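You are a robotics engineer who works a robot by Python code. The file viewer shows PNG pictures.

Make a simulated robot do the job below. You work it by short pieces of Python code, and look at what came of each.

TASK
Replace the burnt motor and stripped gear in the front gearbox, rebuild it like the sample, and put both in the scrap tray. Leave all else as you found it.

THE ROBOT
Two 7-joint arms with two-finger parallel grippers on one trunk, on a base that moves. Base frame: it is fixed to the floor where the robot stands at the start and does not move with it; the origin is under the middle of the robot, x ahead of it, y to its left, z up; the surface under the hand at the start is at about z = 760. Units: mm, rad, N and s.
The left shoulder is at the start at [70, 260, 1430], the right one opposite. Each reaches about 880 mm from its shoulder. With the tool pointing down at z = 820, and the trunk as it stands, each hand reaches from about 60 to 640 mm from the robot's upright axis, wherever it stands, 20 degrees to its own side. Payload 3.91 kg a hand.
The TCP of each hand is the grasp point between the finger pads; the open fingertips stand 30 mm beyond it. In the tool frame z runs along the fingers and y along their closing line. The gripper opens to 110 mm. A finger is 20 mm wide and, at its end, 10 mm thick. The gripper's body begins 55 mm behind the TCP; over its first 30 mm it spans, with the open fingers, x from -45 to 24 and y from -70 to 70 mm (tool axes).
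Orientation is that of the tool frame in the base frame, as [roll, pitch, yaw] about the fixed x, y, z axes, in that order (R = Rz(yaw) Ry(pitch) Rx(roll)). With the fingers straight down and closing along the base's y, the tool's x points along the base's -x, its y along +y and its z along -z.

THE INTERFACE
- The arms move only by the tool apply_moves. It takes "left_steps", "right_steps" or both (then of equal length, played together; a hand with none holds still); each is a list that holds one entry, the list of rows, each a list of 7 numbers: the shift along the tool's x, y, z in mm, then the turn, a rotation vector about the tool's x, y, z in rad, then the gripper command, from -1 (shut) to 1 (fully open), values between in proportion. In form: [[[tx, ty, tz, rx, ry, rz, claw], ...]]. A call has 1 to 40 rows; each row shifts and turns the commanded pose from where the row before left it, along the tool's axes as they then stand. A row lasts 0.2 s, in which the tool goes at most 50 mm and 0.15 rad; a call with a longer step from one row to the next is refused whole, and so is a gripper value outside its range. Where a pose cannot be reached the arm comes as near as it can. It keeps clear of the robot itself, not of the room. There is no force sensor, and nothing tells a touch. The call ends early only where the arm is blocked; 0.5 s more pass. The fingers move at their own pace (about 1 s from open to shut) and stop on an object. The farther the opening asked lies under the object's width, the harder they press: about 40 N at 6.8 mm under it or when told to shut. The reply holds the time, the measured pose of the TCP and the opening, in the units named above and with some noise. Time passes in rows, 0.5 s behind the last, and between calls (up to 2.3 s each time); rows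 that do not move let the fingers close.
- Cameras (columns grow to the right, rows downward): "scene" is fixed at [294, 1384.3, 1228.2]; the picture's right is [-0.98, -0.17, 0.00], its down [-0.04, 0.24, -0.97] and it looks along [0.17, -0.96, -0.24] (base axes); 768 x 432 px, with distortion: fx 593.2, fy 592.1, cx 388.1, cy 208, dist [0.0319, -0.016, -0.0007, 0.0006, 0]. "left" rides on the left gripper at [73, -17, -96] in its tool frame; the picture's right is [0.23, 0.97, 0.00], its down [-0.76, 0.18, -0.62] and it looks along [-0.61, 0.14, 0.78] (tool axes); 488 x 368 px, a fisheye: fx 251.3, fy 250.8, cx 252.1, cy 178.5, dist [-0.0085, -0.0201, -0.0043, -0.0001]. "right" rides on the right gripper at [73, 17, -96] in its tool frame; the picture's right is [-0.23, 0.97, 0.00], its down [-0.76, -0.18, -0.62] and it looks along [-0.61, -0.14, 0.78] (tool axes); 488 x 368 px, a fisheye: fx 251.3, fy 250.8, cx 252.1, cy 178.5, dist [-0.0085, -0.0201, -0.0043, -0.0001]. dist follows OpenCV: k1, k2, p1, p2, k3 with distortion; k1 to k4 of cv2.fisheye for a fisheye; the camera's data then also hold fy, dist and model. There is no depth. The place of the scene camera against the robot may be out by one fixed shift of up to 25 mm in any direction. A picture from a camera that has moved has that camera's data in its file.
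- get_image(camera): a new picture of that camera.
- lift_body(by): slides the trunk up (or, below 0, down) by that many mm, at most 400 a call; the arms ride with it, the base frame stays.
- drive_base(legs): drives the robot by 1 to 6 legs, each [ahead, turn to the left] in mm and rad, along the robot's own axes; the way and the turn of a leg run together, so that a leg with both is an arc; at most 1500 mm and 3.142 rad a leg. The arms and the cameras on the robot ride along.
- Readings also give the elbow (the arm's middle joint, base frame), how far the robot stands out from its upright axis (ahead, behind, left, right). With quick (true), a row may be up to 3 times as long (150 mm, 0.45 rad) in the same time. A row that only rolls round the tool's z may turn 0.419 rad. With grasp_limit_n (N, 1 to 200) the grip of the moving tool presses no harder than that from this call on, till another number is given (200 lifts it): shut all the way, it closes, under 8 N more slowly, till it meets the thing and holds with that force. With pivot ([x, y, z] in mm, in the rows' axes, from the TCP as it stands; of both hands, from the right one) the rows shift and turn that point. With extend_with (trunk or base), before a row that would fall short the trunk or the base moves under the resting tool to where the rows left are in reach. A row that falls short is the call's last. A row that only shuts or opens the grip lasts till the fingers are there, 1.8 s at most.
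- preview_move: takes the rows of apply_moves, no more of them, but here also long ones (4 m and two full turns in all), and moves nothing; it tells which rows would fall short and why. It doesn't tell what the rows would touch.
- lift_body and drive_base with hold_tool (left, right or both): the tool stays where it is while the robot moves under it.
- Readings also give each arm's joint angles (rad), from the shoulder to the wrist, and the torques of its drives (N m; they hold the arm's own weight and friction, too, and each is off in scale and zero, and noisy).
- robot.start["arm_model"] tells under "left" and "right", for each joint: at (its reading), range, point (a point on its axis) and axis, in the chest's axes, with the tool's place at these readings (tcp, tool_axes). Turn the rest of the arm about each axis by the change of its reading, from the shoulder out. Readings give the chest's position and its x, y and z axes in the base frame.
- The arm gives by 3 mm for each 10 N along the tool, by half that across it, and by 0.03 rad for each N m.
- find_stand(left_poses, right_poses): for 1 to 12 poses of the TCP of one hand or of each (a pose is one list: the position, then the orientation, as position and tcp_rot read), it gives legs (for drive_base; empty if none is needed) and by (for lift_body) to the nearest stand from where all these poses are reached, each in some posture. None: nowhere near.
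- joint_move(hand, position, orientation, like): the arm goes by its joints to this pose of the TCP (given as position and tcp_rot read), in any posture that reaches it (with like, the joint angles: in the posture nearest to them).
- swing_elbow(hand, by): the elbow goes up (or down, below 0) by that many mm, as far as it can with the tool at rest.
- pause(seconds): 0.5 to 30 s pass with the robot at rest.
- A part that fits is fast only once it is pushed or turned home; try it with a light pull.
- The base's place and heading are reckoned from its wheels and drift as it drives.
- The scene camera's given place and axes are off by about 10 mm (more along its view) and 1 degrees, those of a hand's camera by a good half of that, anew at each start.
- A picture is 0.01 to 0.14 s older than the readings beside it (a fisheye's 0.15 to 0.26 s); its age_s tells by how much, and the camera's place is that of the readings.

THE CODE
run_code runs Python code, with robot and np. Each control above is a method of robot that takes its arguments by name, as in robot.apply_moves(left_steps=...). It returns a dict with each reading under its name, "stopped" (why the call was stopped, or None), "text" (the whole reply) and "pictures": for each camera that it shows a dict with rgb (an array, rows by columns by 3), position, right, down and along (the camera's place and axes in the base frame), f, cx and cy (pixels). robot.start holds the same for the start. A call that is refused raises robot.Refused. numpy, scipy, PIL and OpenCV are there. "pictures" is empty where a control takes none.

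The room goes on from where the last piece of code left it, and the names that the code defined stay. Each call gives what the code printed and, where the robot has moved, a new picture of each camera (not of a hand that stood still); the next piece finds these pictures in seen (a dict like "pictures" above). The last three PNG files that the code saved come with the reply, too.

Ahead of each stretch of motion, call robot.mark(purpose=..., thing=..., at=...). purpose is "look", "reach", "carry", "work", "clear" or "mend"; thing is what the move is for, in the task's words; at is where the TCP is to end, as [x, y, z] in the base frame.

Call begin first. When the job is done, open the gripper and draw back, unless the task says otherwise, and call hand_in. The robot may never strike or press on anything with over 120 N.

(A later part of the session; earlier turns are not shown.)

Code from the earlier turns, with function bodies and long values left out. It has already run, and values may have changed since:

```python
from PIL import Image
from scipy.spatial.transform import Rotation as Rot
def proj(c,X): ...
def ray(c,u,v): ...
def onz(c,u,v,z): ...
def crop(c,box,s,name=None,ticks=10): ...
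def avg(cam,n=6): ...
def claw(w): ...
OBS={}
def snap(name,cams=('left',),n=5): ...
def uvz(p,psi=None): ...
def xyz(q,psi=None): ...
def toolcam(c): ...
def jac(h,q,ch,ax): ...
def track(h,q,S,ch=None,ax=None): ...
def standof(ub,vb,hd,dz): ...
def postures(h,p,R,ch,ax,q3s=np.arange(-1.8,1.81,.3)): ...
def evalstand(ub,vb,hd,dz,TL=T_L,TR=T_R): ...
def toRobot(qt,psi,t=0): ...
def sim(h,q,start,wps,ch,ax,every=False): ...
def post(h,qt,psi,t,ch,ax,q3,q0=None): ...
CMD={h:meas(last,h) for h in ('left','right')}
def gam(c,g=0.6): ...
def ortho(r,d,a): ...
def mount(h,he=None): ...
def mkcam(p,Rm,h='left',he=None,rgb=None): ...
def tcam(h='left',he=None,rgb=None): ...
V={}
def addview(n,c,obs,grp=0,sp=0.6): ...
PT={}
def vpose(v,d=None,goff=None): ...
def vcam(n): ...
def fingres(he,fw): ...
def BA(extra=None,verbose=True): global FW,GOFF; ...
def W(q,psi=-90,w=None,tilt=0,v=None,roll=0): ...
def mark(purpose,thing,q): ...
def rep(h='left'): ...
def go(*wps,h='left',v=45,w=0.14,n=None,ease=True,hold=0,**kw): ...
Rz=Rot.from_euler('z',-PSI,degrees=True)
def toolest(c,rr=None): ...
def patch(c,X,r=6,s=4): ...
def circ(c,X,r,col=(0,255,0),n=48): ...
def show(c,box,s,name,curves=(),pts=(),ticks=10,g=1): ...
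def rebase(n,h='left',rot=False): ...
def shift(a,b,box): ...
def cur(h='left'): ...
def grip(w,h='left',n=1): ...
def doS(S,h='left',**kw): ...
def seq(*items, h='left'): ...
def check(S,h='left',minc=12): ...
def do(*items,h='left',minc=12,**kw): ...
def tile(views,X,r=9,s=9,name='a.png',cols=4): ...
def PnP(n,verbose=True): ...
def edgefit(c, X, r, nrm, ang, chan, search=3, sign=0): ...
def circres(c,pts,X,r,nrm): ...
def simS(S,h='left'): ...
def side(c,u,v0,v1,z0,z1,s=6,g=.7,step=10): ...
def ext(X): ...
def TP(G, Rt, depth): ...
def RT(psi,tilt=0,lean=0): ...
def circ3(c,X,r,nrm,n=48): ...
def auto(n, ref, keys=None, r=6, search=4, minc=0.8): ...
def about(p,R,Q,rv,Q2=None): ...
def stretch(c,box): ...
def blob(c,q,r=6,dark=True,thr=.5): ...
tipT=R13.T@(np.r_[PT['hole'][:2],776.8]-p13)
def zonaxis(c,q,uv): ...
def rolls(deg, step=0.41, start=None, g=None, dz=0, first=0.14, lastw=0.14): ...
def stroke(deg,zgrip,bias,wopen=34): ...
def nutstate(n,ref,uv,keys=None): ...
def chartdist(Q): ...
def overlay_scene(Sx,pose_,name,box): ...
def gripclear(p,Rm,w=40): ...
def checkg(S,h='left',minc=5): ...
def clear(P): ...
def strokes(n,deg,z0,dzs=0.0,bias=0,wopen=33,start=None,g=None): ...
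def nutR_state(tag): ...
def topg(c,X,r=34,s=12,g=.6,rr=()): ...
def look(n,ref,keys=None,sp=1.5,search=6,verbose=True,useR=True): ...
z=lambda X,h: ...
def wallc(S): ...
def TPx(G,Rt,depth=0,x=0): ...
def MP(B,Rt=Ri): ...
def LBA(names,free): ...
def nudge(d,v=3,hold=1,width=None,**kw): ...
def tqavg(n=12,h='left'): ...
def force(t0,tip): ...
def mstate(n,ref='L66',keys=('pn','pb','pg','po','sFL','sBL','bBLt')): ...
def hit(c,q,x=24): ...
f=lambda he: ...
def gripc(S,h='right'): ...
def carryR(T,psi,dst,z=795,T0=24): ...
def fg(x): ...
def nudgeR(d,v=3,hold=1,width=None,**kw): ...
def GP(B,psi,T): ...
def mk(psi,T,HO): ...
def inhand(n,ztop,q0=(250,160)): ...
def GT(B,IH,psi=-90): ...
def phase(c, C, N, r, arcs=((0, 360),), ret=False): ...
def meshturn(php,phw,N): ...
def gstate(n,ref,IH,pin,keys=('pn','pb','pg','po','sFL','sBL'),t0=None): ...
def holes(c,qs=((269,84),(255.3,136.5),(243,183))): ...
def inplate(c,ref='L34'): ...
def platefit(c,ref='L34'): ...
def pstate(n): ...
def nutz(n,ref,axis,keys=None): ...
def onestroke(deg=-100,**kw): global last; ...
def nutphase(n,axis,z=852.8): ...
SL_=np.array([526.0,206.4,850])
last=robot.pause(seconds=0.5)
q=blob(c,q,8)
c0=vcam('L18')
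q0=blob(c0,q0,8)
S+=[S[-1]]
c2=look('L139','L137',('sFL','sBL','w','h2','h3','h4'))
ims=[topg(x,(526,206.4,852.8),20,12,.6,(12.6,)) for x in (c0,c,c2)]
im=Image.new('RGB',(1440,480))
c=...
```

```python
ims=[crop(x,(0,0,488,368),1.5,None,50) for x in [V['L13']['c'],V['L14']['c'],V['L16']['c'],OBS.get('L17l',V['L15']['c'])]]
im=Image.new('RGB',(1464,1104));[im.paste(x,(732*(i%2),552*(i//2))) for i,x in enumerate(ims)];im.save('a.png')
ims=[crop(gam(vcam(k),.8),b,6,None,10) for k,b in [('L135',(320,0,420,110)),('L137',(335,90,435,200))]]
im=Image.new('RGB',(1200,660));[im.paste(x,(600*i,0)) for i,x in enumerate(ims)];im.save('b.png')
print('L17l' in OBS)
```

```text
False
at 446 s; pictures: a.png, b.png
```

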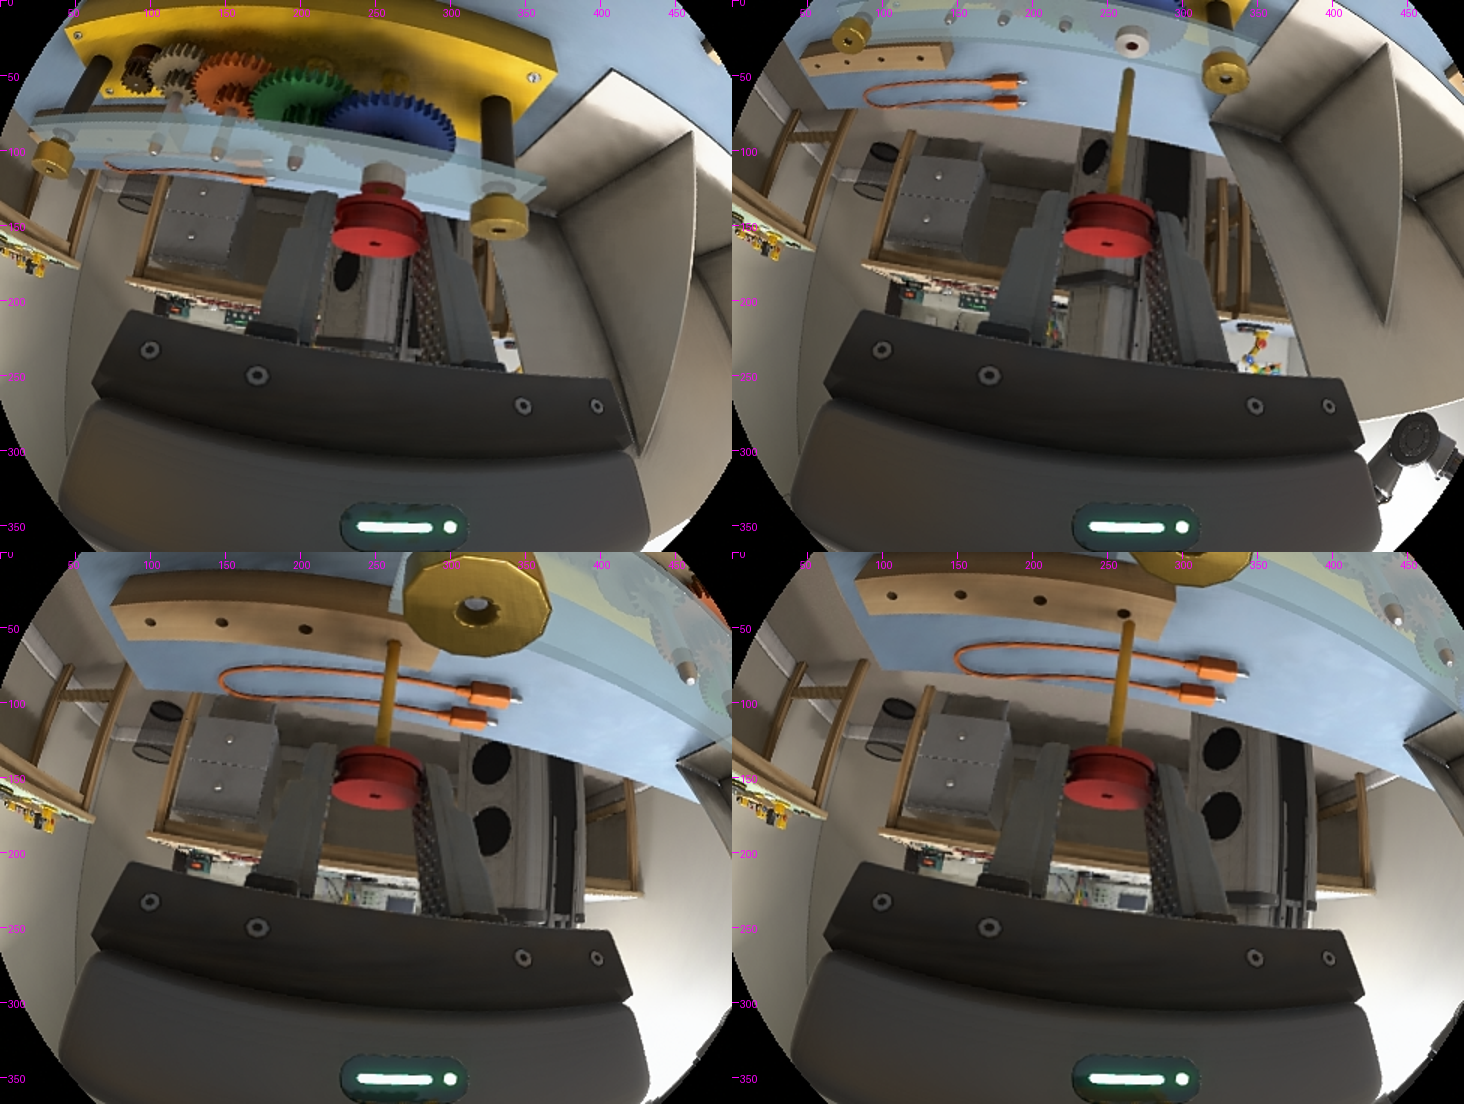

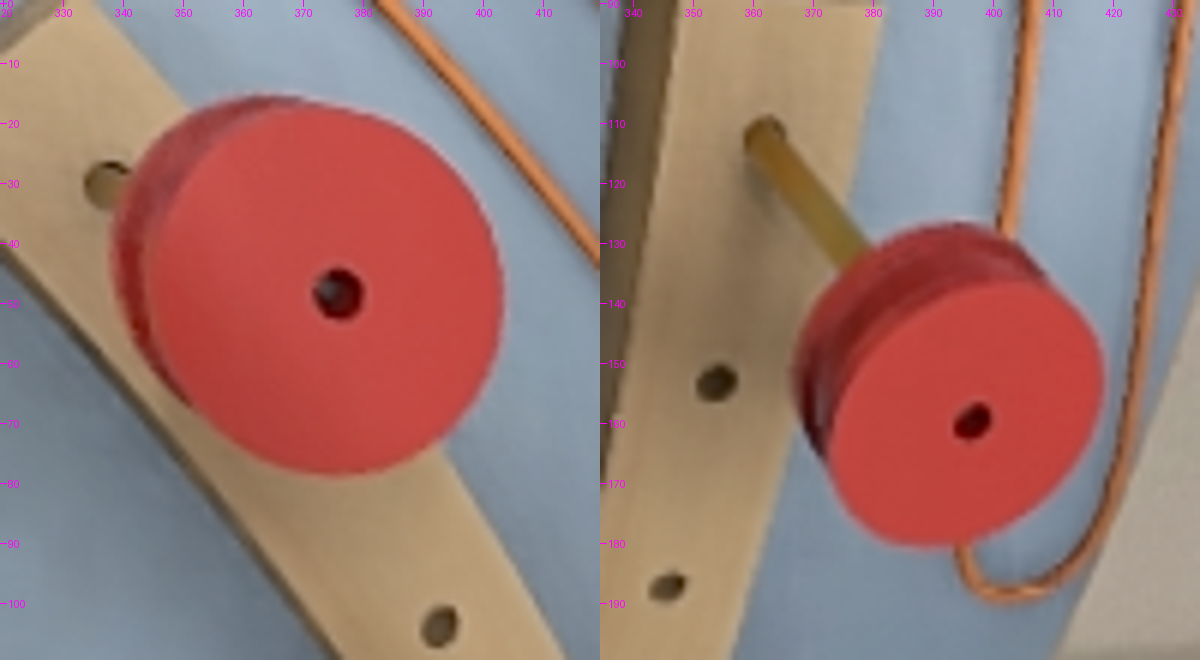

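```python
def tri(obs):
    A=np.zeros((3,3));b=np.zeros(3)
    for c,q in obs:
        o,w=ray(c,*q);w=w/np.linalg.norm(w);M=np.eye(3)-np.outer(w,w);A+=M;b+=M@o
    X=np.linalg.solve(A,b);return X,[np.round(proj(c,X)-np.array(q),2).tolist() for c,q in obs]
obs=[]
for k in ['L130','L134','L135','L136','L137','L139']:
    c=vcam(k);q=proj(c,np.array([431,207,854.]));q=blob(c,q,10);q=blob(c,q,7);obs.append((c,q));print(k,np.round(q,2))
PUL,res=tri(obs);print(PUL,res)
c=vcam('L16');print('L16 pulley top', vpose(V['L16'])[0], blob(c,(249.5,162),6))
for k in ['L13','L14','L16']:
    c=vcam(k);p,R=vpose(V[k]);q=blob(c,(249.5,162),6);print(k,q,zonaxis(c,q,(526.4,40.4) if k!='L16' else (430.8,207.2)), p+R@tipT)
```

```text
L130 [371.    45.93]
L134 [372.86  48.07]
L135 [376.11  48.64]
L136 [394.68 156.97]
L137 [396.7  159.92]
L139 [399.29 153.8 ]
[433.6  207.04 854.55] [[0.06, -0.1], [-0.08, -0.16], [-0.12, -0.23], [-0.16, -0.08], [-0.09, 0.08], [0.06, 0.37]]
L16 pulley top [444.82 208.14 871.75] (249.77009834261742, 161.99099099099098)
L13 (249.38161184659913, 162.14433356525828) (np.float64(867.8257980214896), array([-0.  ,  0.04])) [526.22  40.36 776.67]
L14 (249.47132775013046, 162.31200918937495) (np.float64(955.3378548777544), array([ 0.  , -0.03])) [526.87  40.12 864.37]
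L16 (249.77009834261742, 161.99099099099098) (np.float64(858.4104687145358), array([-0.01,  0.09])) [431.62 207.32 767.87]
at 446 s; pictures: none, as the robot has not moved
```

```python
axd=np.array([2.8,-0.15,72.2]);axd/=np.linalg.norm(axd)
G=PUL-5.5*axd;Rg=RT(-180,40.2)
pg,Rgb=TP(G+[1.2,0.8,0.3],Rg,8);pp,_=TP(G+[1.2,0.8,0.3],Rg,-14)
print(uvz(pg),uvz(pp))
p0=cur()
S=seq(('g',36),('m',[W((p0[0],p0[1],894),-280,42,v=16),W((497,207,915),-225,50,tilt=16),(xyz(uvz(pp)+[6,0,12]),Rz.inv()*RT(-184,37),claw(50)),(pp,Rgb,claw(50),14),(pg,Rgb,claw(50),8)],dict(v=30,w=.145)),('h',1))
print(len(S));check(S);simS(S[::2])
```

```text
[448.79 207.85 866.16] [462.99 207.85 882.96]
21
tcp [527. 206. 871.] cam [517. 125. 971.] [0.47, 1.32, -1.98, 2.04, -0.09, -0.69, -2.78] j5 [ 558.  244. 1120.] elb [ 622.  352. 1318.] 0.1 224
tcp [527. 206. 894.] cam [530. 124. 994.] [0.48, 1.38, -1.97, 2.12, -0.12, -0.72, -2.62] j5 [ 559.  245. 1143.] elb [ 619.  361. 1337.] 0.0 228
tcp [518. 206. 900.] cam [546. 121. 993.] [0.52, 1.35, -1.95, 2.15, -0.32, -0.79, -2.2] j5 [ 568.  224. 1145.] elb [ 625.  355. 1331.] 0.2 216
tcp [510. 206. 906.] cam [563. 125. 991.] [0.57, 1.32, -1.93, 2.17, -0.55, -0.8, -1.75] j5 [ 579.  202. 1147.] elb [ 633.  345. 1324.] 0.2 206
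tcp [501. 207. 912.] cam [577. 137. 990.] [0.62, 1.29, -1.92, 2.18, -0.74, -0.76, -1.32] j5 [ 589.  183. 1147.] elb [ 641.  336. 1317.] 0.1 199
tcp [492. 207. 912.] cam [589. 154. 979.] [0.64, 1.27, -1.91, 2.14, -0.85, -0.61, -1.01] j5 [ 602.  174. 1142.] elb [ 647.  329. 1312.] 0.0 196
tcp [482. 207. 905.] cam [597. 178. 957.] [0.64, 1.25, -1.89, 2.05, -0.87, -0.38, -0.83] j5 [ 619.  179. 1128.] elb [ 649.  325. 1309.] 0.1 201
tcp [472. 208. 897.] cam [596. 206. 934.] [0.62, 1.25, -1.88, 1.94, -0.84, -0.16, -0.68] j5 [ 631.  193. 1112.] elb [ 647.  325. 1305.] 0.1 215
tcp [461. 208. 881.] cam [587. 225. 906.] [0.57, 1.21, -1.88, 1.82, -0.79, 0.02, -0.63] j5 [ 633.  207. 1086.] elb [ 644.  320. 1291.] 0.1 229
tcp [451. 208. 869.] cam [577. 225. 894.] [0.54, 1.18, -1.88, 1.79, -0.75, 0.01, -0.63] j5 [ 624.  208. 1074.] elb [ 642.  316. 1280.] 0.0 227
tcp [449. 208. 866.] cam [574. 225. 891.] [0.53, 1.18, -1.89, 1.78, -0.74, 0.0, -0.63] j5 [ 621.  208. 1071.] elb [ 641.  315. 1278.] 0.0 227
at 446 s; pictures: scene
```

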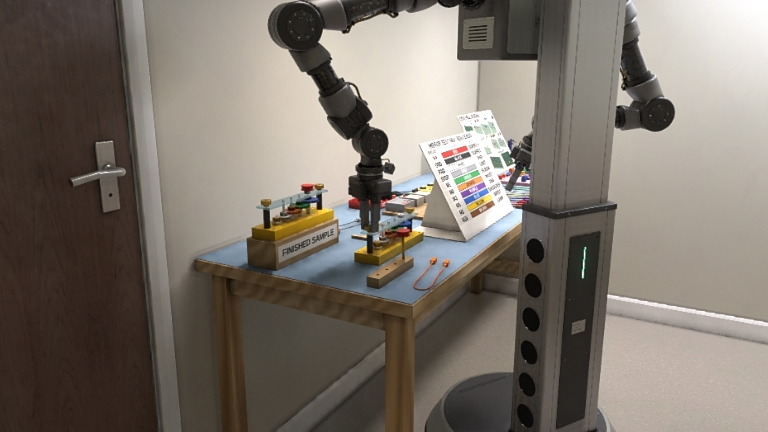

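```python
mark('clear','left nut',(p0[0],p0[1],894));doS(S[:1])
mark('reach','pulley',uvz(pg));doS(S[1:])
c=look('L140','L16',('h2','h3','h4'))
p,R=vpose(V['L140']);print('G in tool',R.T@(G-p),'axis in tool',R.T@axd)
q=blob(c,proj(c,PUL),6);print(q,proj(c,PUL))
show(c,(170,20,340,200),5,'a.png',pts={'P':PUL,'h1':PT['h1']})
```

```text
l cmd [526.7 205.7 870.7] err [-1.02 -0.77  0.6 ] fkerr [-3.37  1.63 -0.  ] rot [-0.28 -0.03  0.29] w 35.8 q [0.45, 1.32, -1.99, 2.04, -0.06, -0.69, -2.79] tq [1.79, 8.85, 0.92, 5.24, 0.02, 0.0, 0.11] t 447.0
l cmd [448.79 207.85 866.16] err [-0.38  1.07  1.84] fkerr [-3.08  0.51  0.07] rot [-0.25 -0.2  -0.08] w 49.6 q [0.54, 1.18, -1.92, 1.79, -0.72, -0.0, -0.63] tq [3.11, 7.1, 0.65, 4.58, -0.74, 0.33, 0.07] t 451.2
L140 pose [447.05 208.34 866.44] d [ 0.36  0.14 -0.15  0.01 -0.03 -0.04] res {'h2': [0.0, -0.0], 'h3': [0.0, 0.1], 'h4': [-0.0, -0.0]}
L140 true [447.05 208.34 866.44] true-cmd [-1.74  0.49  0.28] rot [-0.16 -0.1  -0.15] nobs 3
G in tool [ 0.75  1.28 22.1 ] axis in tool [-0.61  0.   -0.79]
(251.2739347841862, 163.16059542578947) [251.23 163.43]
at 451 s; pictures: scene, left, a.png
```

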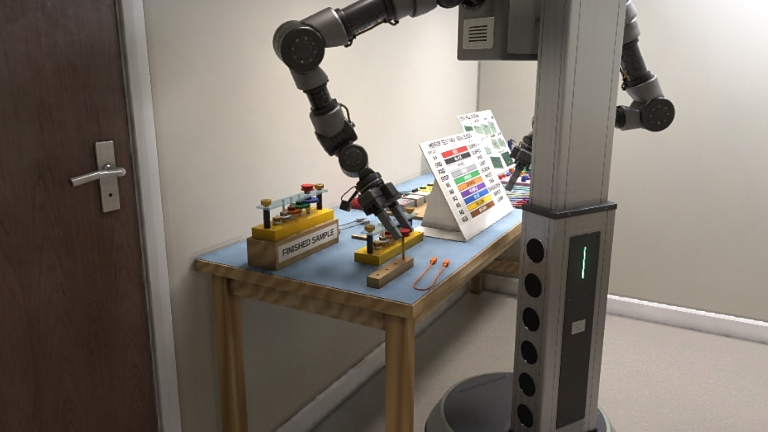

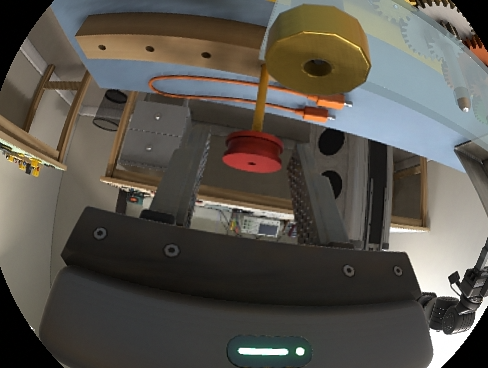

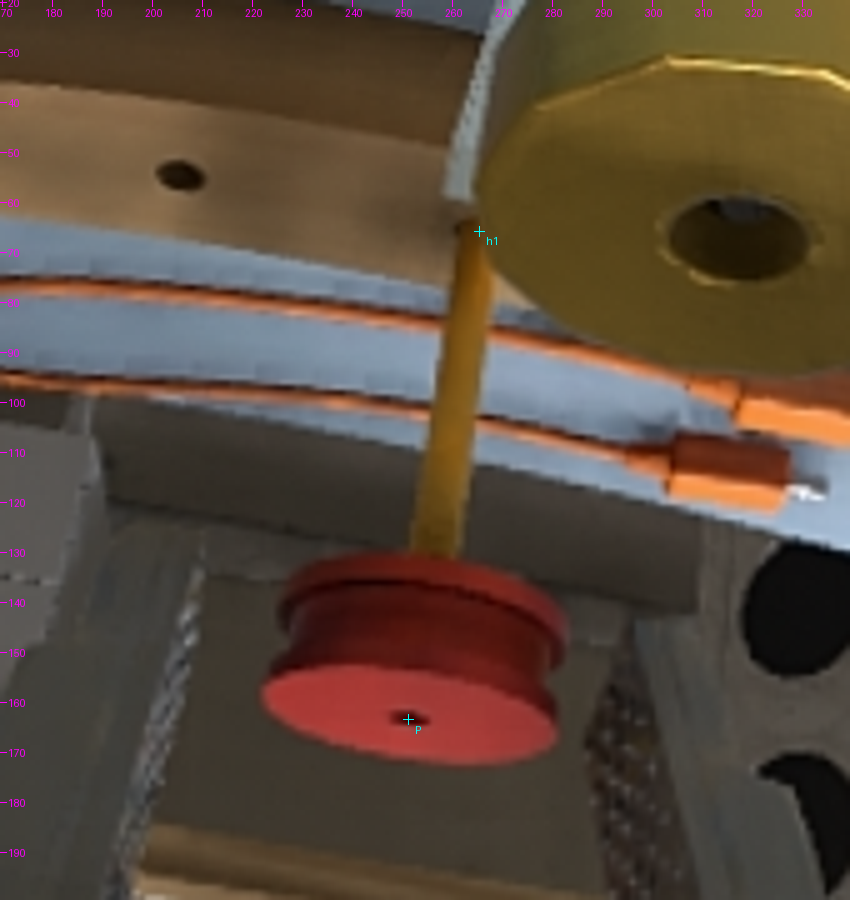

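```python
mark('reach','pulley',cur()+[0.3,-1.0,-0.3])
do(('m',[(xyz(cur()+[0.3,-1.0,-0.3]),CMD['left'][1],claw(42))],dict(v=3)),('g',0),('h',1))
c=look('L141','L140',('h2','h3','h4'))
p,R=vpose(V['L141']);q=blob(c,(249.5,162.5),6);print(q)
show(c,(170,20,340,200),5,'a.png',pts={'P':PUL,'h1':PT['h1']})
```

```text
l cmd [449.09 206.85 865.86] err [-0.07  0.16  1.44] fkerr [-3.77  2.    0.28] rot [-0.16 -0.02  0.17] w 32.5 q [0.54, 1.18, -1.92, 1.79, -0.72, 0.0, -0.63] tq [3.59, 7.49, 1.23, 3.38, -0.45, 0.12, 0.05] t 452.9
L141 pose [447.01 207.7  866.27] d [ 0.33 -0.3  -0.41 -0.09 -0.03 -0.04] res {'h2': [0.0, -0.0], 'h3': [-0.1, 0.1], 'h4': [0.0, -0.1]}
L141 true [447.01 207.7  866.27] true-cmd [-2.08  0.84  0.41] rot [-0.09  0.02  0.03] nobs 3
(249.23229445123678, 162.91589130419766)
at 453 s; pictures: scene, left, a.png
```

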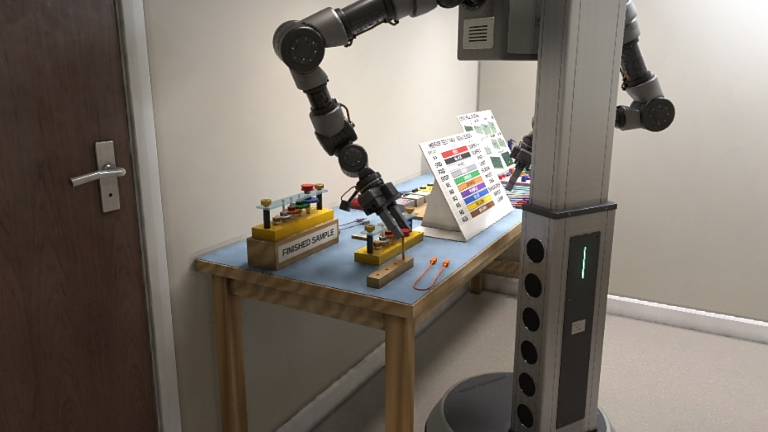

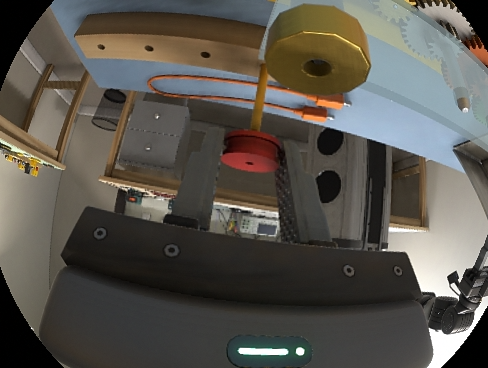

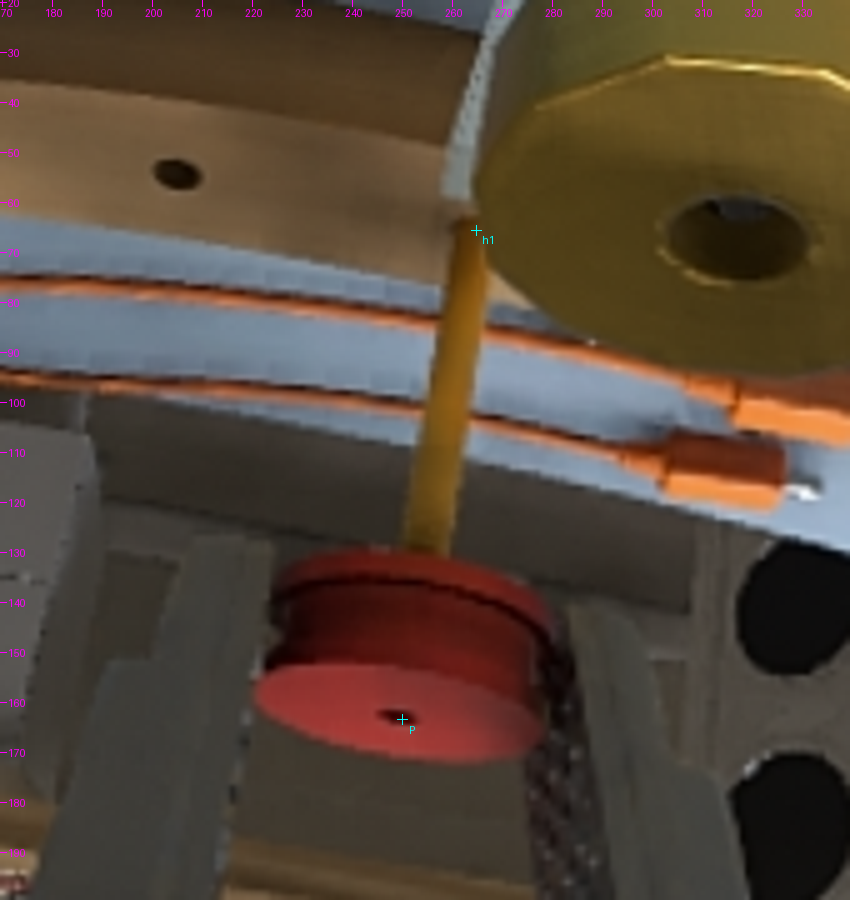

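```python
q=cur();R0=CMD['left'][1]
mark('carry','pulley',(q[0]+2,q[1],968))
do(('m',[(xyz(q+22*axd),R0,None,9),(xyz(np.r_[q[0]+2,q[1],968]),Rz.inv()*RT(-180,38),None,35)],dict(v=30)),('h',2))
c,=snap('L142');addview('L142',c,{},sp=1.5)
print(auto('L142','L16',('h1','h2','h3','h4'),search=6,minc=.7))
show(vcam('L142'),(170,0,340,180),5,'a.png',pts={'tip':vpose(V['L142'])[0]+vpose(V['L142'])[1]@tipT})
```

```text
l cmd [451.09 206.85 968.  ] err [ 0.09  1.28 -0.7 ] fkerr [-2.36  2.7  -1.62] rot [-0.03  0.01  0.06] w 32.5 q [0.65, 1.42, -1.85, 2.14, -0.87, -0.1, -0.53] tq [2.23, 7.51, 2.11, 5.0, -0.68, 0.5, -0.02] t 454.6
{}
at 455 s; pictures: scene, left, a.png
```

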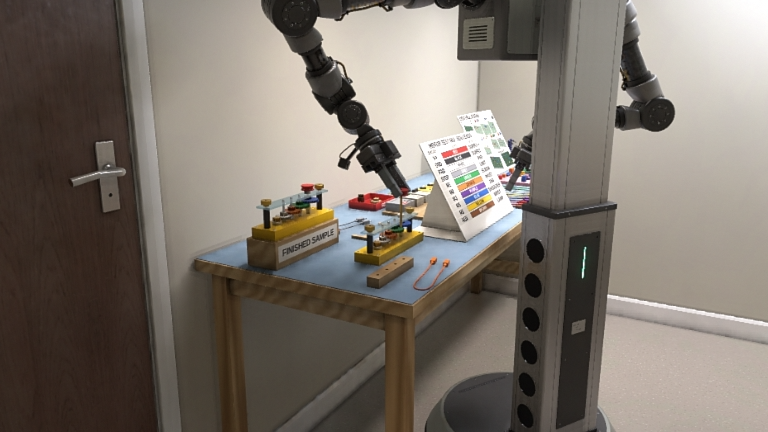

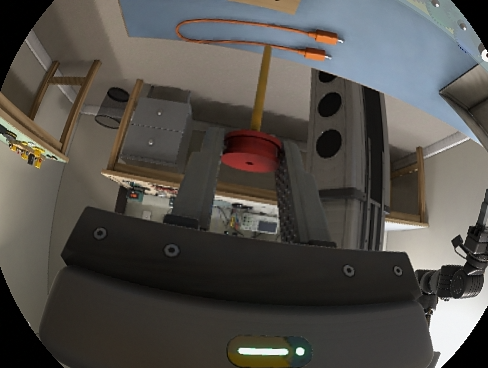

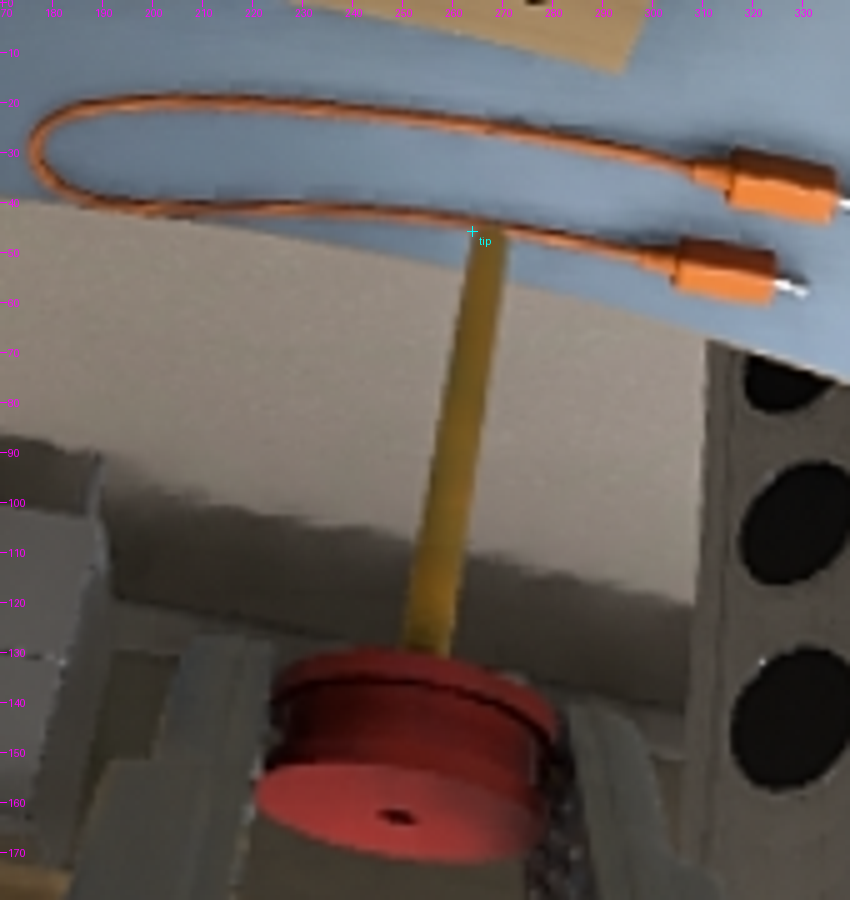

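```python
def axline(c,rows,x0f):
    out=[]
    for y in rows:
        x0=int(round(x0f(y)));seg=c['rgb'][y,x0-9:x0+10].astype(float);s=(seg[:,0]-seg[:,2])/(seg.sum(1)+30)
        bg=np.r_[s[:2],s[-2:]].mean();w=np.clip((s-bg)/(s.max()-bg),0,1);w=np.clip((w-.2)/.6,0,1);out.append((y,(w*np.arange(x0-9,x0+10)).sum()/w.sum(),w.sum()))
    return np.array(out)
for k,f in [('L14',lambda y:264.3-(y-44.5)*.115),('L142',lambda y:267.5-(y-44.5)*.15)]:
    a=axline(V[k]['c'],range(56,126,3),f);pf=np.polyfit(a[:,0],a[:,1],1);print(k,pf,np.polyval(pf,[45,128]),np.std(np.polyval(pf,a[:,0])-a[:,1]),a[:,2].round(1))
ims=[crop(gam(V[k]['c'],.8),(250,25,285,65),16,None,5) for k in ['L14','L142']]
im=Image.new('RGB',(1120,640));[im.paste(x,(560*i,0)) for i,x in enumerate(ims)];im.save('a.png')
p,R=vpose(V['L141']);c=vcam('L141');q=blob(c,(249.3,162.8),6);zz,dd=zonaxis(c,q,PUL[:2]);topT=R.T@(np.r_[PUL[:2]+dd,zz]-p);print('top in tool',topT,zz,dd)
p,R=vpose(V['L14']);c=vcam('L14');topT0=R.T@(np.array([526.4,40.4,955.34])-p);print(topT0,np.linalg.norm(tipT-topT0),(topT0-tipT)/np.linalg.norm(tipT-topT0),proj(c,p+R@tipT),proj(c,p+R@topT0))
cs=avg('scene',5);crop(gam(cs,.8),(370,170,440,240),12,'b.png',10)
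```

```text
L14 [ -0.14 271.04] [264.9  253.56] 0.14288935871651245 [6.5 6.4 6.5 7.  6.9 7.  7.5 7.3 7.5 7.8 7.5 8.6 8.6 8.8 9.  9.1 8.8 9.4 9.3 9.4 9.5 9.3 9.3 8.8]
L142 [ -0.16 275.35] [268.07 254.65] 0.10099074602152226 [6.8 6.7 7.  7.1 7.3 7.3 7.4 7.6 8.  7.8 8.  8.1 8.  8.4 8.4 8.3 8.6 8.8 9.  9.1 9.5 9.6 9.4 9.4]
top in tool [-2.57  0.12 17.82] 854.3209818055059 [-0.06  0.51]
[-2.54  0.21 18.42] 90.96798941744973 [-0.62  0.03 -0.79] [264.02  45.79] [249.42 162.31]
at 455 s; pictures: a.png, b.png
```

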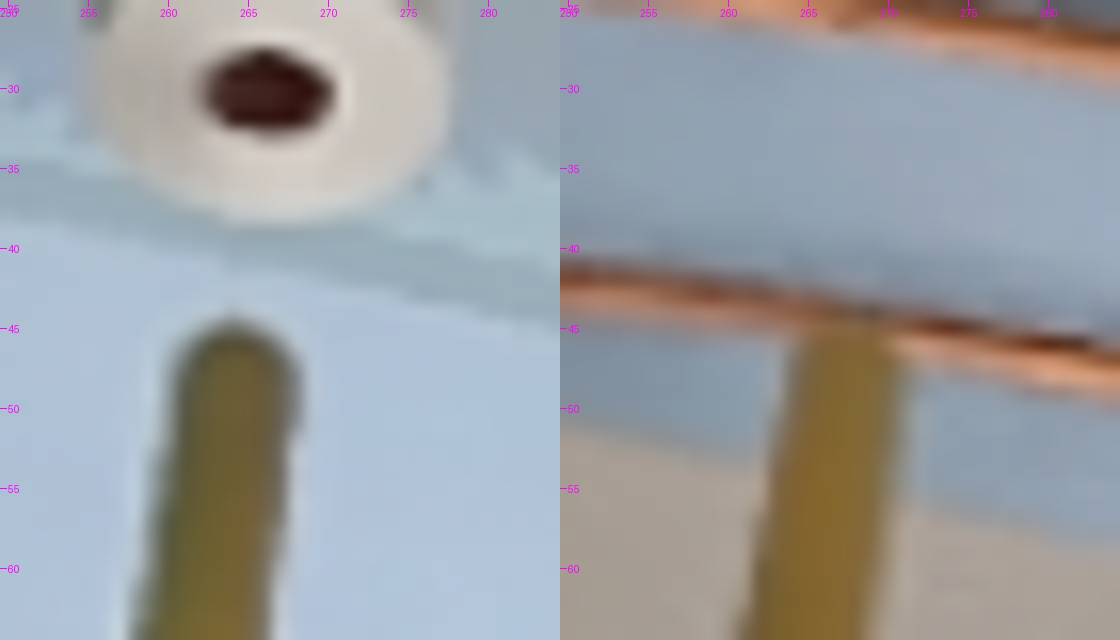

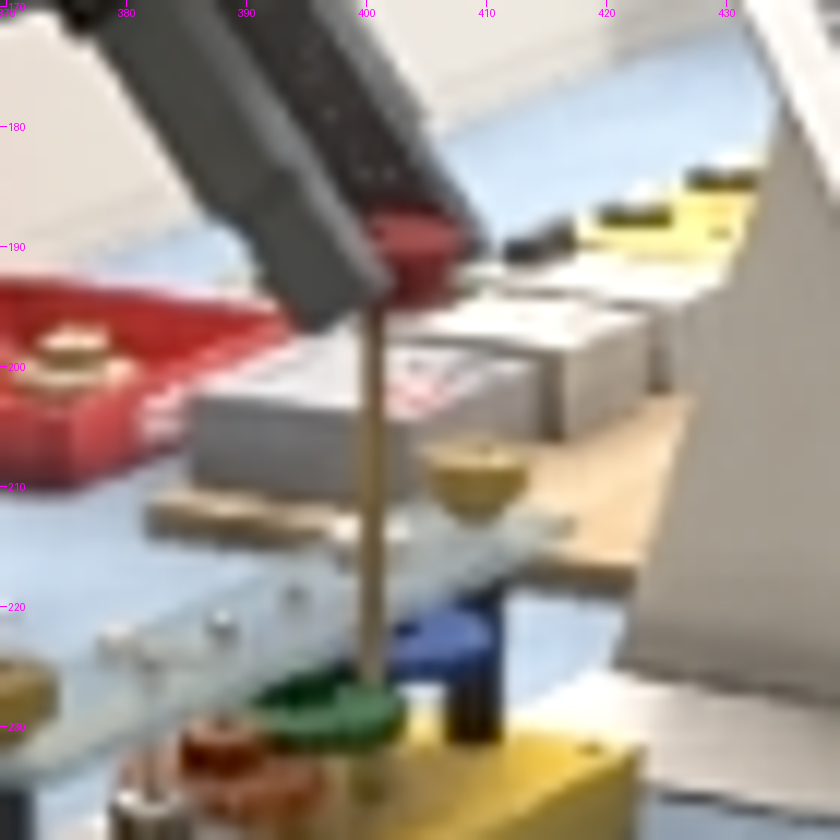

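```python
c=vcam('L142');p,R=vpose(V['L142'])
def tipfrom(n,q,topT,L=91.0):
    c=vcam(n);p,R=vpose(V[n]);o,w=ray(c,*q);w=w/np.linalg.norm(w);T=p+R@topT;d=o-T;b=d@w;t=-b+np.sqrt(b*b-(d@d-L*L));return R.T@(o+t*w-p)
tip2=tipfrom('L142',(267.25,45.7),topT);ax2=(topT-tip2)/91;print(tip2,ax2,RT(-180,38).apply(ax2))
def upright(ax,R0):
    a=R0.apply(ax);k=np.cross(a,[0,0,1.]);return Rot.from_rotvec(k/np.linalg.norm(k)*np.arcsin(np.linalg.norm(k)))*R0
RU=upright(ax2,RT(-180,38));print(RU.as_matrix(),RU.apply(tip2))
def AXW(T,RU=RU): return xyz(np.array(T)-RU.apply(tip2)),Rz.inv()*RU
H=np.array([526.3,40.4])
S=seq(('m',[(*AXW((470,150,872)),None),(*AXW((H[0],H[1]+10,870)),None),(*AXW((H[0],H[1],865)),None,14),(*AXW((H[0],H[1],857)),None,6)],dict(v=40)),('h',2))
print(gripc(S,'left'),[uvz(s[0]).round(1).tolist() for s in S]);check(S)
mark('carry','pulley',uvz(S[-1][0]));doS(S)
c=look('L143','L14',('g','nL','w','nR'))
p,R=vpose(V['L143']);print('tip',p+R@tip2,'top',p+R@topT)
show(c,(225,0,305,80),11,'a.png',curves=[circ(c,(526.4,40.4,846),3.3,n=24),circ(c,(526.4,40.4,846),8.8)],pts={'tip':p+R@tip2})
```

```text
[54.52 -0.2  88.68] [-0.63  0.   -0.78] [-0.02 -0.    1.  ]
[[ 0.78  0.   -0.63]
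 [-0.   -1.   -0.  ]
 [-0.63  0.   -0.78]] [ -13.18   -0.17 -103.26]
[199. 166. 134. 101.  70.  55.  55.  55.  55.  55.] [[460.4, 190.5, 970.1], [478.9, 157.7, 974.3], [497.5, 124.8, 974.8], [516.2, 91.8, 974.1], [534.8, 58.8, 973.4], [539.5, 41.7, 968.8], [539.5, 40.6, 963.1], [539.5, 40.6, 960.3], [539.5, 40.6, 960.3], [539.5, 40.6, 960.3]]
l cmd [539.48  40.57 960.26] err [ 0.77 -1.67  1.44] fkerr [-1.27  0.9   0.71] rot [-0.06 -0.51  0.13] w 32.5 q [0.9, 1.03, -1.72, 2.02, -1.13, 0.06, -0.16] tq [10.88, 4.32, 6.49, 4.93, -0.08, 0.54, 0.03] t 456.7
L143 pose [539.26  39.93 961.83] d [ 0.38 -0.53  0.52 -0.72 -0.03 -0.31] res {'g': [-0.9, 0.2], 'nL': [0.4, -0.6], 'w': [-0.3, -0.1], 'nR': [0.2, 0.2]}
L143 true [539.26  39.93 961.83] true-cmd [-0.22 -0.63  1.56] rot [-0.06 -0.4   0.02] nobs 4
tip [526.81  39.65 858.47] top [526.17  39.75 949.47]
at 457 s; pictures: scene, left, a.png
```

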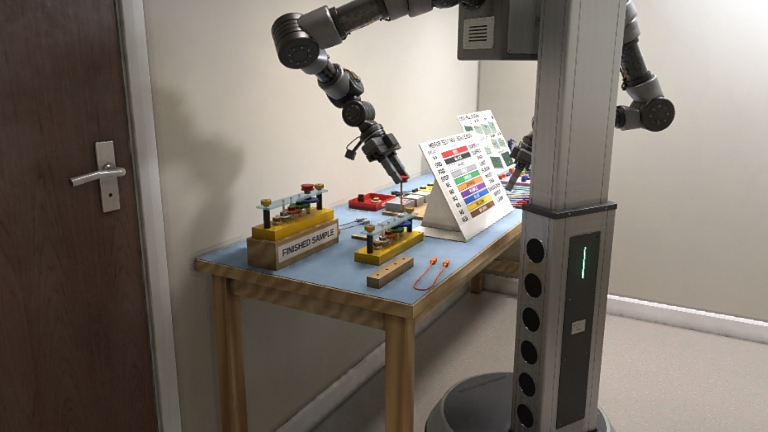

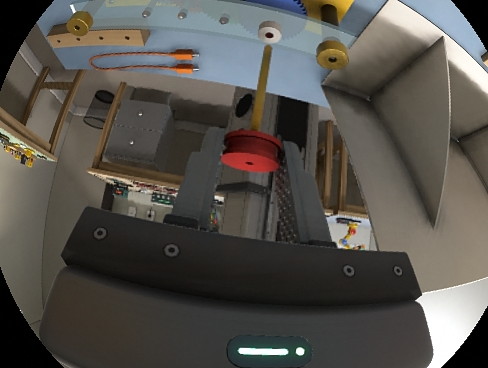

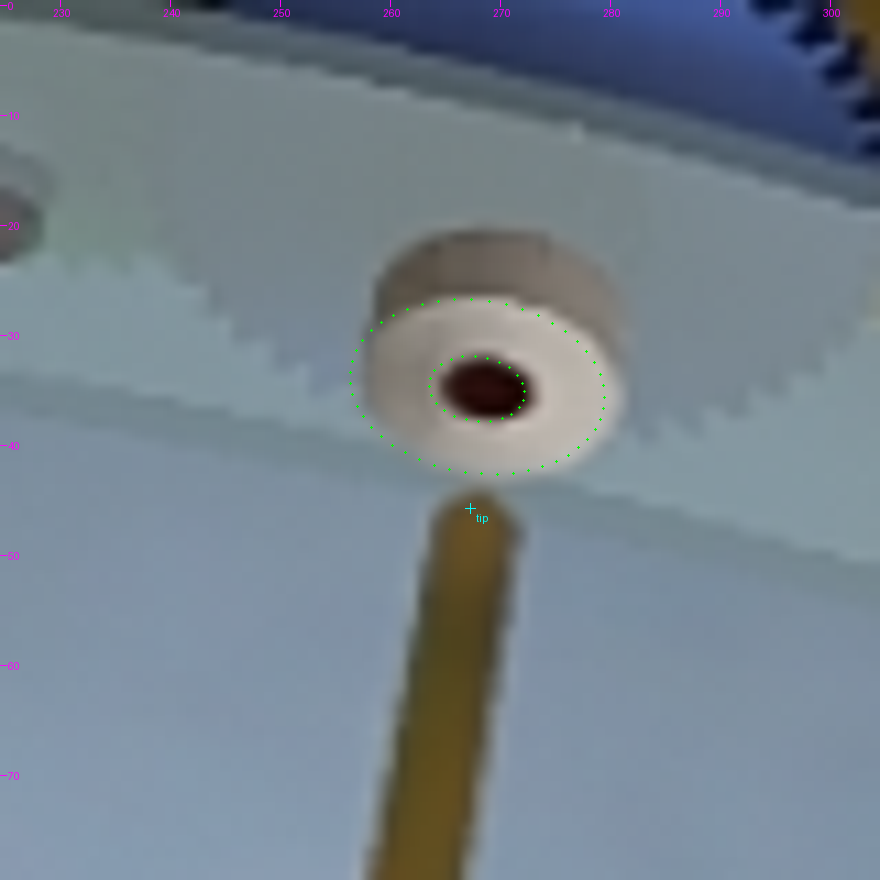

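```python
q=blob(c,(268.8,34.8),7);print(q,onz(c,*q,846))
c14=vcam('L14');q14=blob(c14,(266.3,30.2),7);print(q14,onz(c14,*q14,846))
a=axline(V['L143']['c'],range(56,126,3),lambda y:267.5-(y-44.5)*.15);pf=np.polyfit(a[:,0],a[:,1],1);print(pf,np.polyval(pf,[45,128]))
print(blob(c,(249.3,162.8),6))
for k in ['g','o','w','nL','nR']: print(k,V['L143']['obs'].get(k),proj(c,PT[k]))
show(c,(60,0,360,80),5,'a.png',pts={k:PT[k] for k in ['g','o','w','nL','nR']})
```

```text
(268.7083872510881, 34.88264943448506) [526.62  39.79 846.  ]
(266.1917208706483, 30.080519809374955) [526.96  39.95 846.  ]
[ -0.17 275.86] [268.26 254.24]
(249.06786414458057, 162.93548138879783)
g (222.92847898371696, 21.66687857901699, 0.7) [222.03  21.9 ]
o None [180.55  17.02]
w (144.55634879995594, 15.391677859126798, 0.7) [144.25  15.25]
nL (76.29453611591062, 27.71932885189174, 0.6) [76.71 27.12]
nR (331.0370654860241, 58.9295913955264) [331.22  59.13]
at 457 s; pictures: a.png
```

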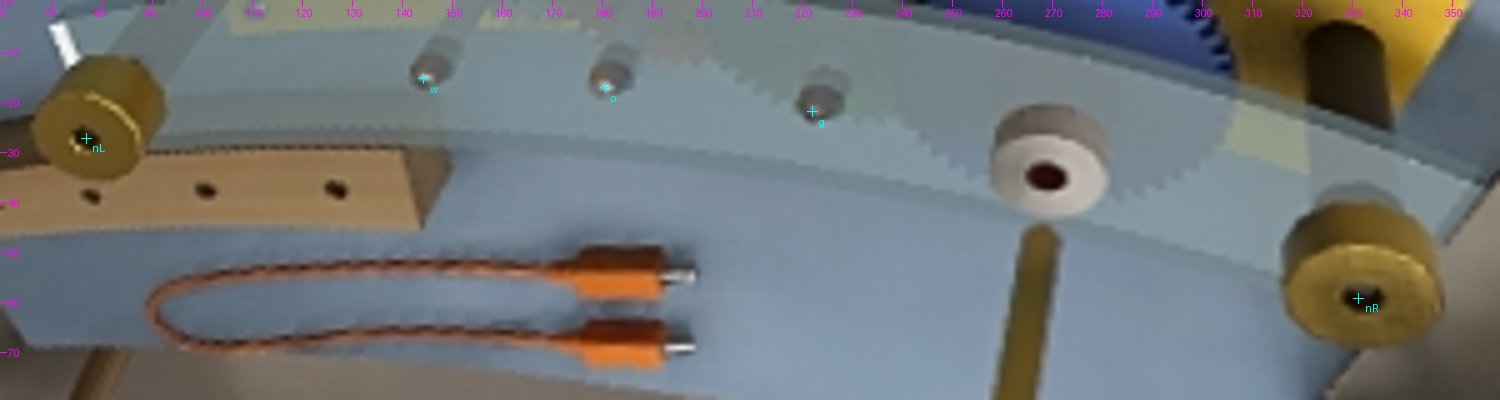

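```python
tip2=tipfrom('L143',(267.7,45.6),topT);print(tip2)
mark('carry','pulley',cur()+[-0.2,0.7,-9])
nudge((-0.2,0.7,-9),v=4,hold=1)
tq0=np.array(last['left_joint torques'])
def axstate(n,ref,keys=('g','nL','w','nR','o'),t0=None,box=(225,10,305,90),s=11):
    c=look(n,ref,keys,verbose=False);p,R=vpose(V[n]);q=blob(c,(249.1,162.9),6)
    a=axline(c,range(100,126,3),lambda y:267.5-(y-44.5)*.15)
    print('tip',p+R@tip2,'top',p+R@topT,'hole px',np.round(np.array(q)-(249.07,162.93),2),'w',last['left_grip_width'])
    if t0 is not None: force(t0,tip2)
    show(c,box,s,'a.png',curves=[circ(c,(526.6,39.85,846),3.3,n=24),circ(c,(526.6,39.85,846),8.8)],pts={'tip':p+R@tip2});return c
c=axstate('L144','L143')
q=blob(c,proj(c,np.array([526.6,39.8,846])),6);print(q,onz(c,*q,846))
```

```text
[54.7   0.08 88.54]
l cmd [539.28  41.27 951.26] err [ 0.85 -1.36  2.24] fkerr [-1.48  1.07  1.51] rot [-0.07 -0.5   0.22] w 32.5 q [0.89, 1.02, -1.72, 2.0, -1.12, 0.06, -0.18] tq [11.3, 3.25, 6.52, 4.73, -0.22, 0.55, -0.02] t 457.9
L144 true [538.69  41.03 953.46] true-cmd [-0.6  -0.24  2.2 ] rot [-0.1  -0.39  0.1 ] nobs 4
tip [526.44  40.36 850.11] top [525.59  40.81 941.11] hole px [0.01 0.01] w 32.5
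(268.11084328723314, 43.26915504218226) [524.89  40.12 846.  ]
at 458 s; pictures: scene, left, a.png
```

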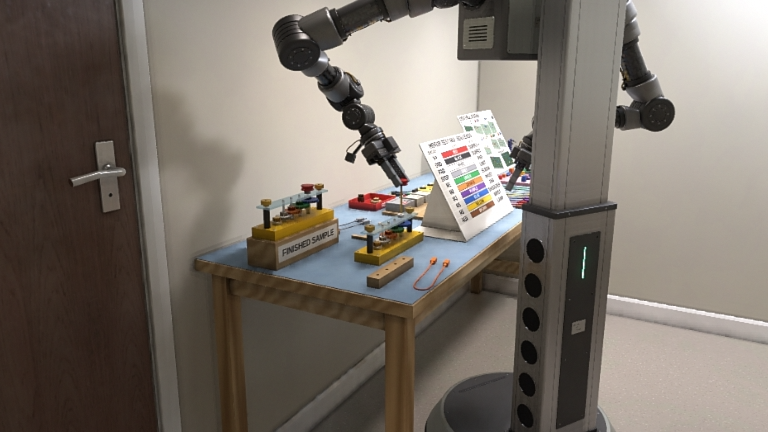

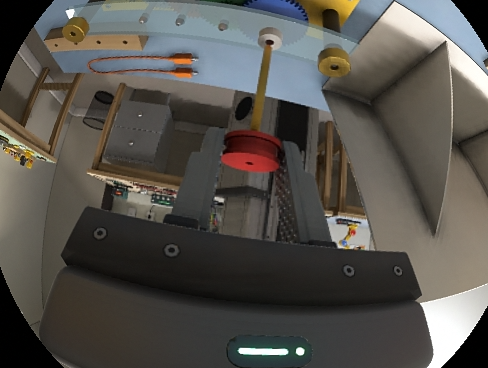

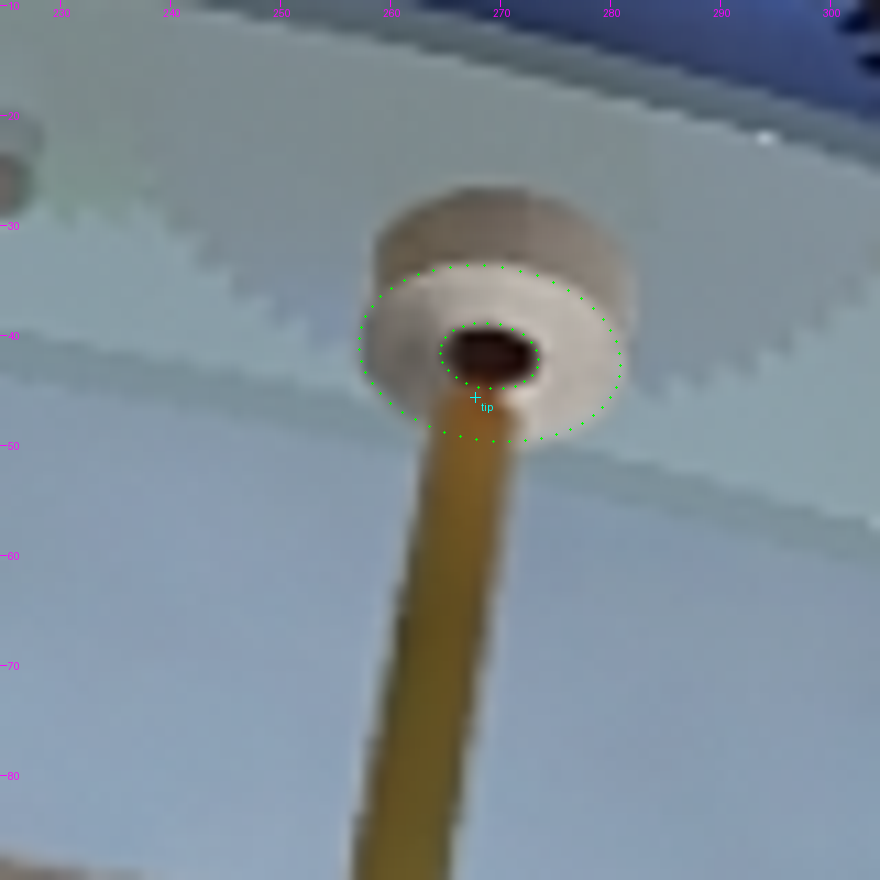

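```python
Tc=cur()+RU.apply(tip2);print(Tc)
RN=Rot.from_rotvec(np.radians([0.25,0.45,0]))*RU
mark('work','pulley axle',uvz(AXW(Tc+[0,-0.2,-15],RN)[0]))
do(('m',[(*AXW(Tc+[0,-0.2,-15],RN),None)],dict(v=3)),('h',1))
c=axstate('L145','L144',t0=tq0)
```

```text
[526.32  40.81 848.  ]
l cmd [540.09  40.62 936.16] err [ 1.45 -1.83  1.14] fkerr [-1.31  1.87  0.32] rot [-0.07 -0.3   0.28] w 32.5 q [0.88, 1.0, -1.76, 1.93, -1.08, 0.07, -0.21] tq [11.43, 3.35, 6.67, 4.3, -0.16, 0.61, 0.03] t 459.8
L145 true [539.81  40.46 937.08] true-cmd [-0.29 -0.16  0.92] rot [-0.12 -0.18  0.1 ] nobs 4
tip [526.36  40.22 833.88] top [526.57  40.3  924.88] hole px [-0.02  0.01] w 32.5
force [-0.14  0.08 -0.4 ] res [-0.02  0.09  0.04 -0.47  0.04  0.04  0.05]
at 460 s; pictures: scene, left, a.png
```

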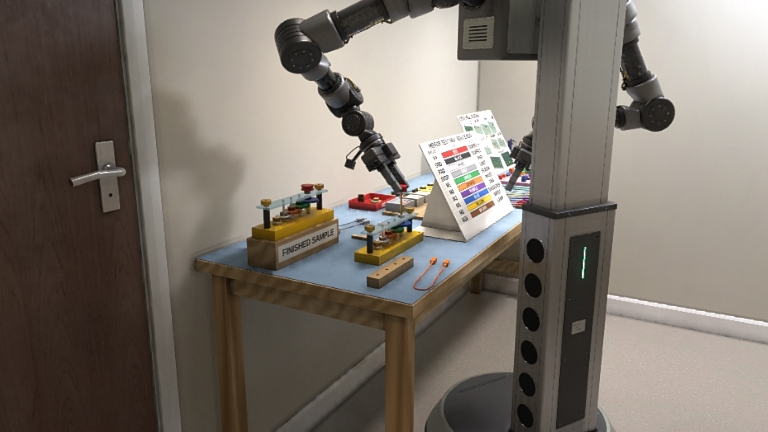

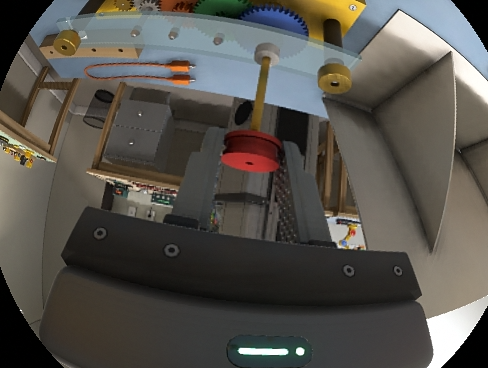

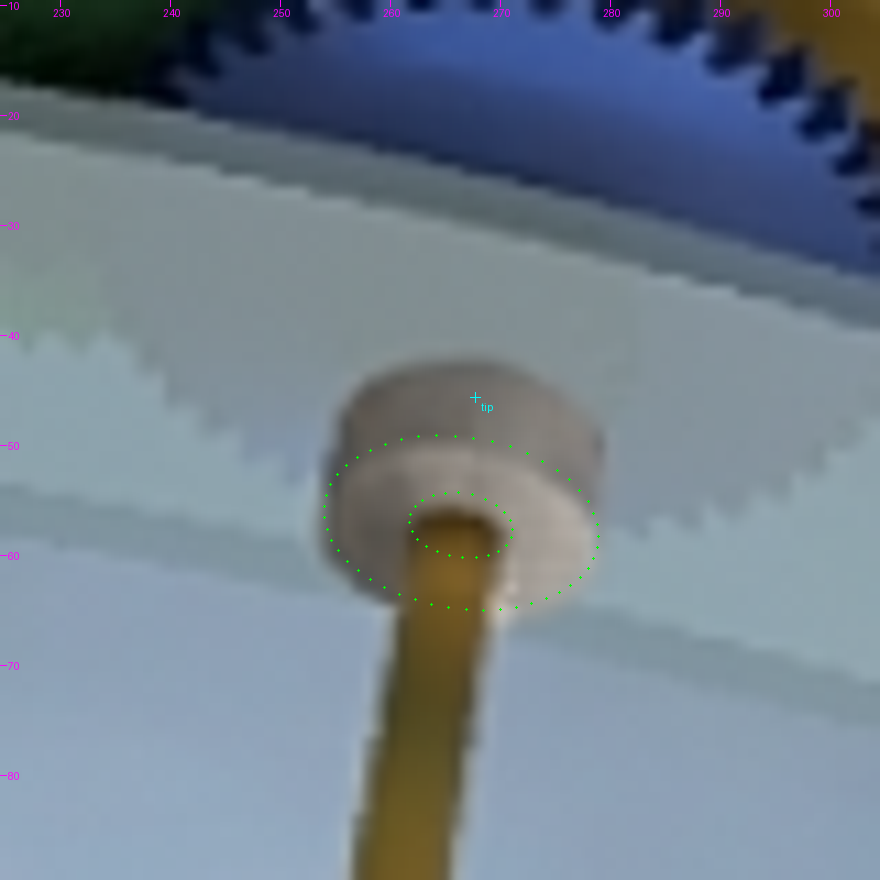

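```python
mark('work','pulley axle',cur()+[0.2,0,-22])
nudge((0.2,0,-7),v=3,hold=1)
c=axstate('L146','L145',t0=tq0,box=(215,0,315,100),s=9)
```

```text
l cmd [540.29  40.62 929.16] err [ 0.51 -0.5   1.24] fkerr [-2.16  0.9  -0.39] rot [-0.12 -0.39  0.18] w 32.5 q [0.87, 0.98, -1.76, 1.91, -1.07, 0.07, -0.23] tq [11.3, 3.18, 5.89, 5.52, -0.21, 0.53, 0.09] t 460.9
L146 true [539.57  40.62 929.93] true-cmd [-0.73  0.    0.77] rot [-0.13 -0.3   0.11] nobs 4
tip [526.34  40.35 826.7 ] top [526.35  40.45 917.7 ] hole px [0.06 0.  ] w 32.5
force [ 0.31 -0.14  0.45] res [ 0.26 -0.05 -0.44  0.8   0.06 -0.03  0.1 ]
at 461 s; pictures: scene, left, a.png
```

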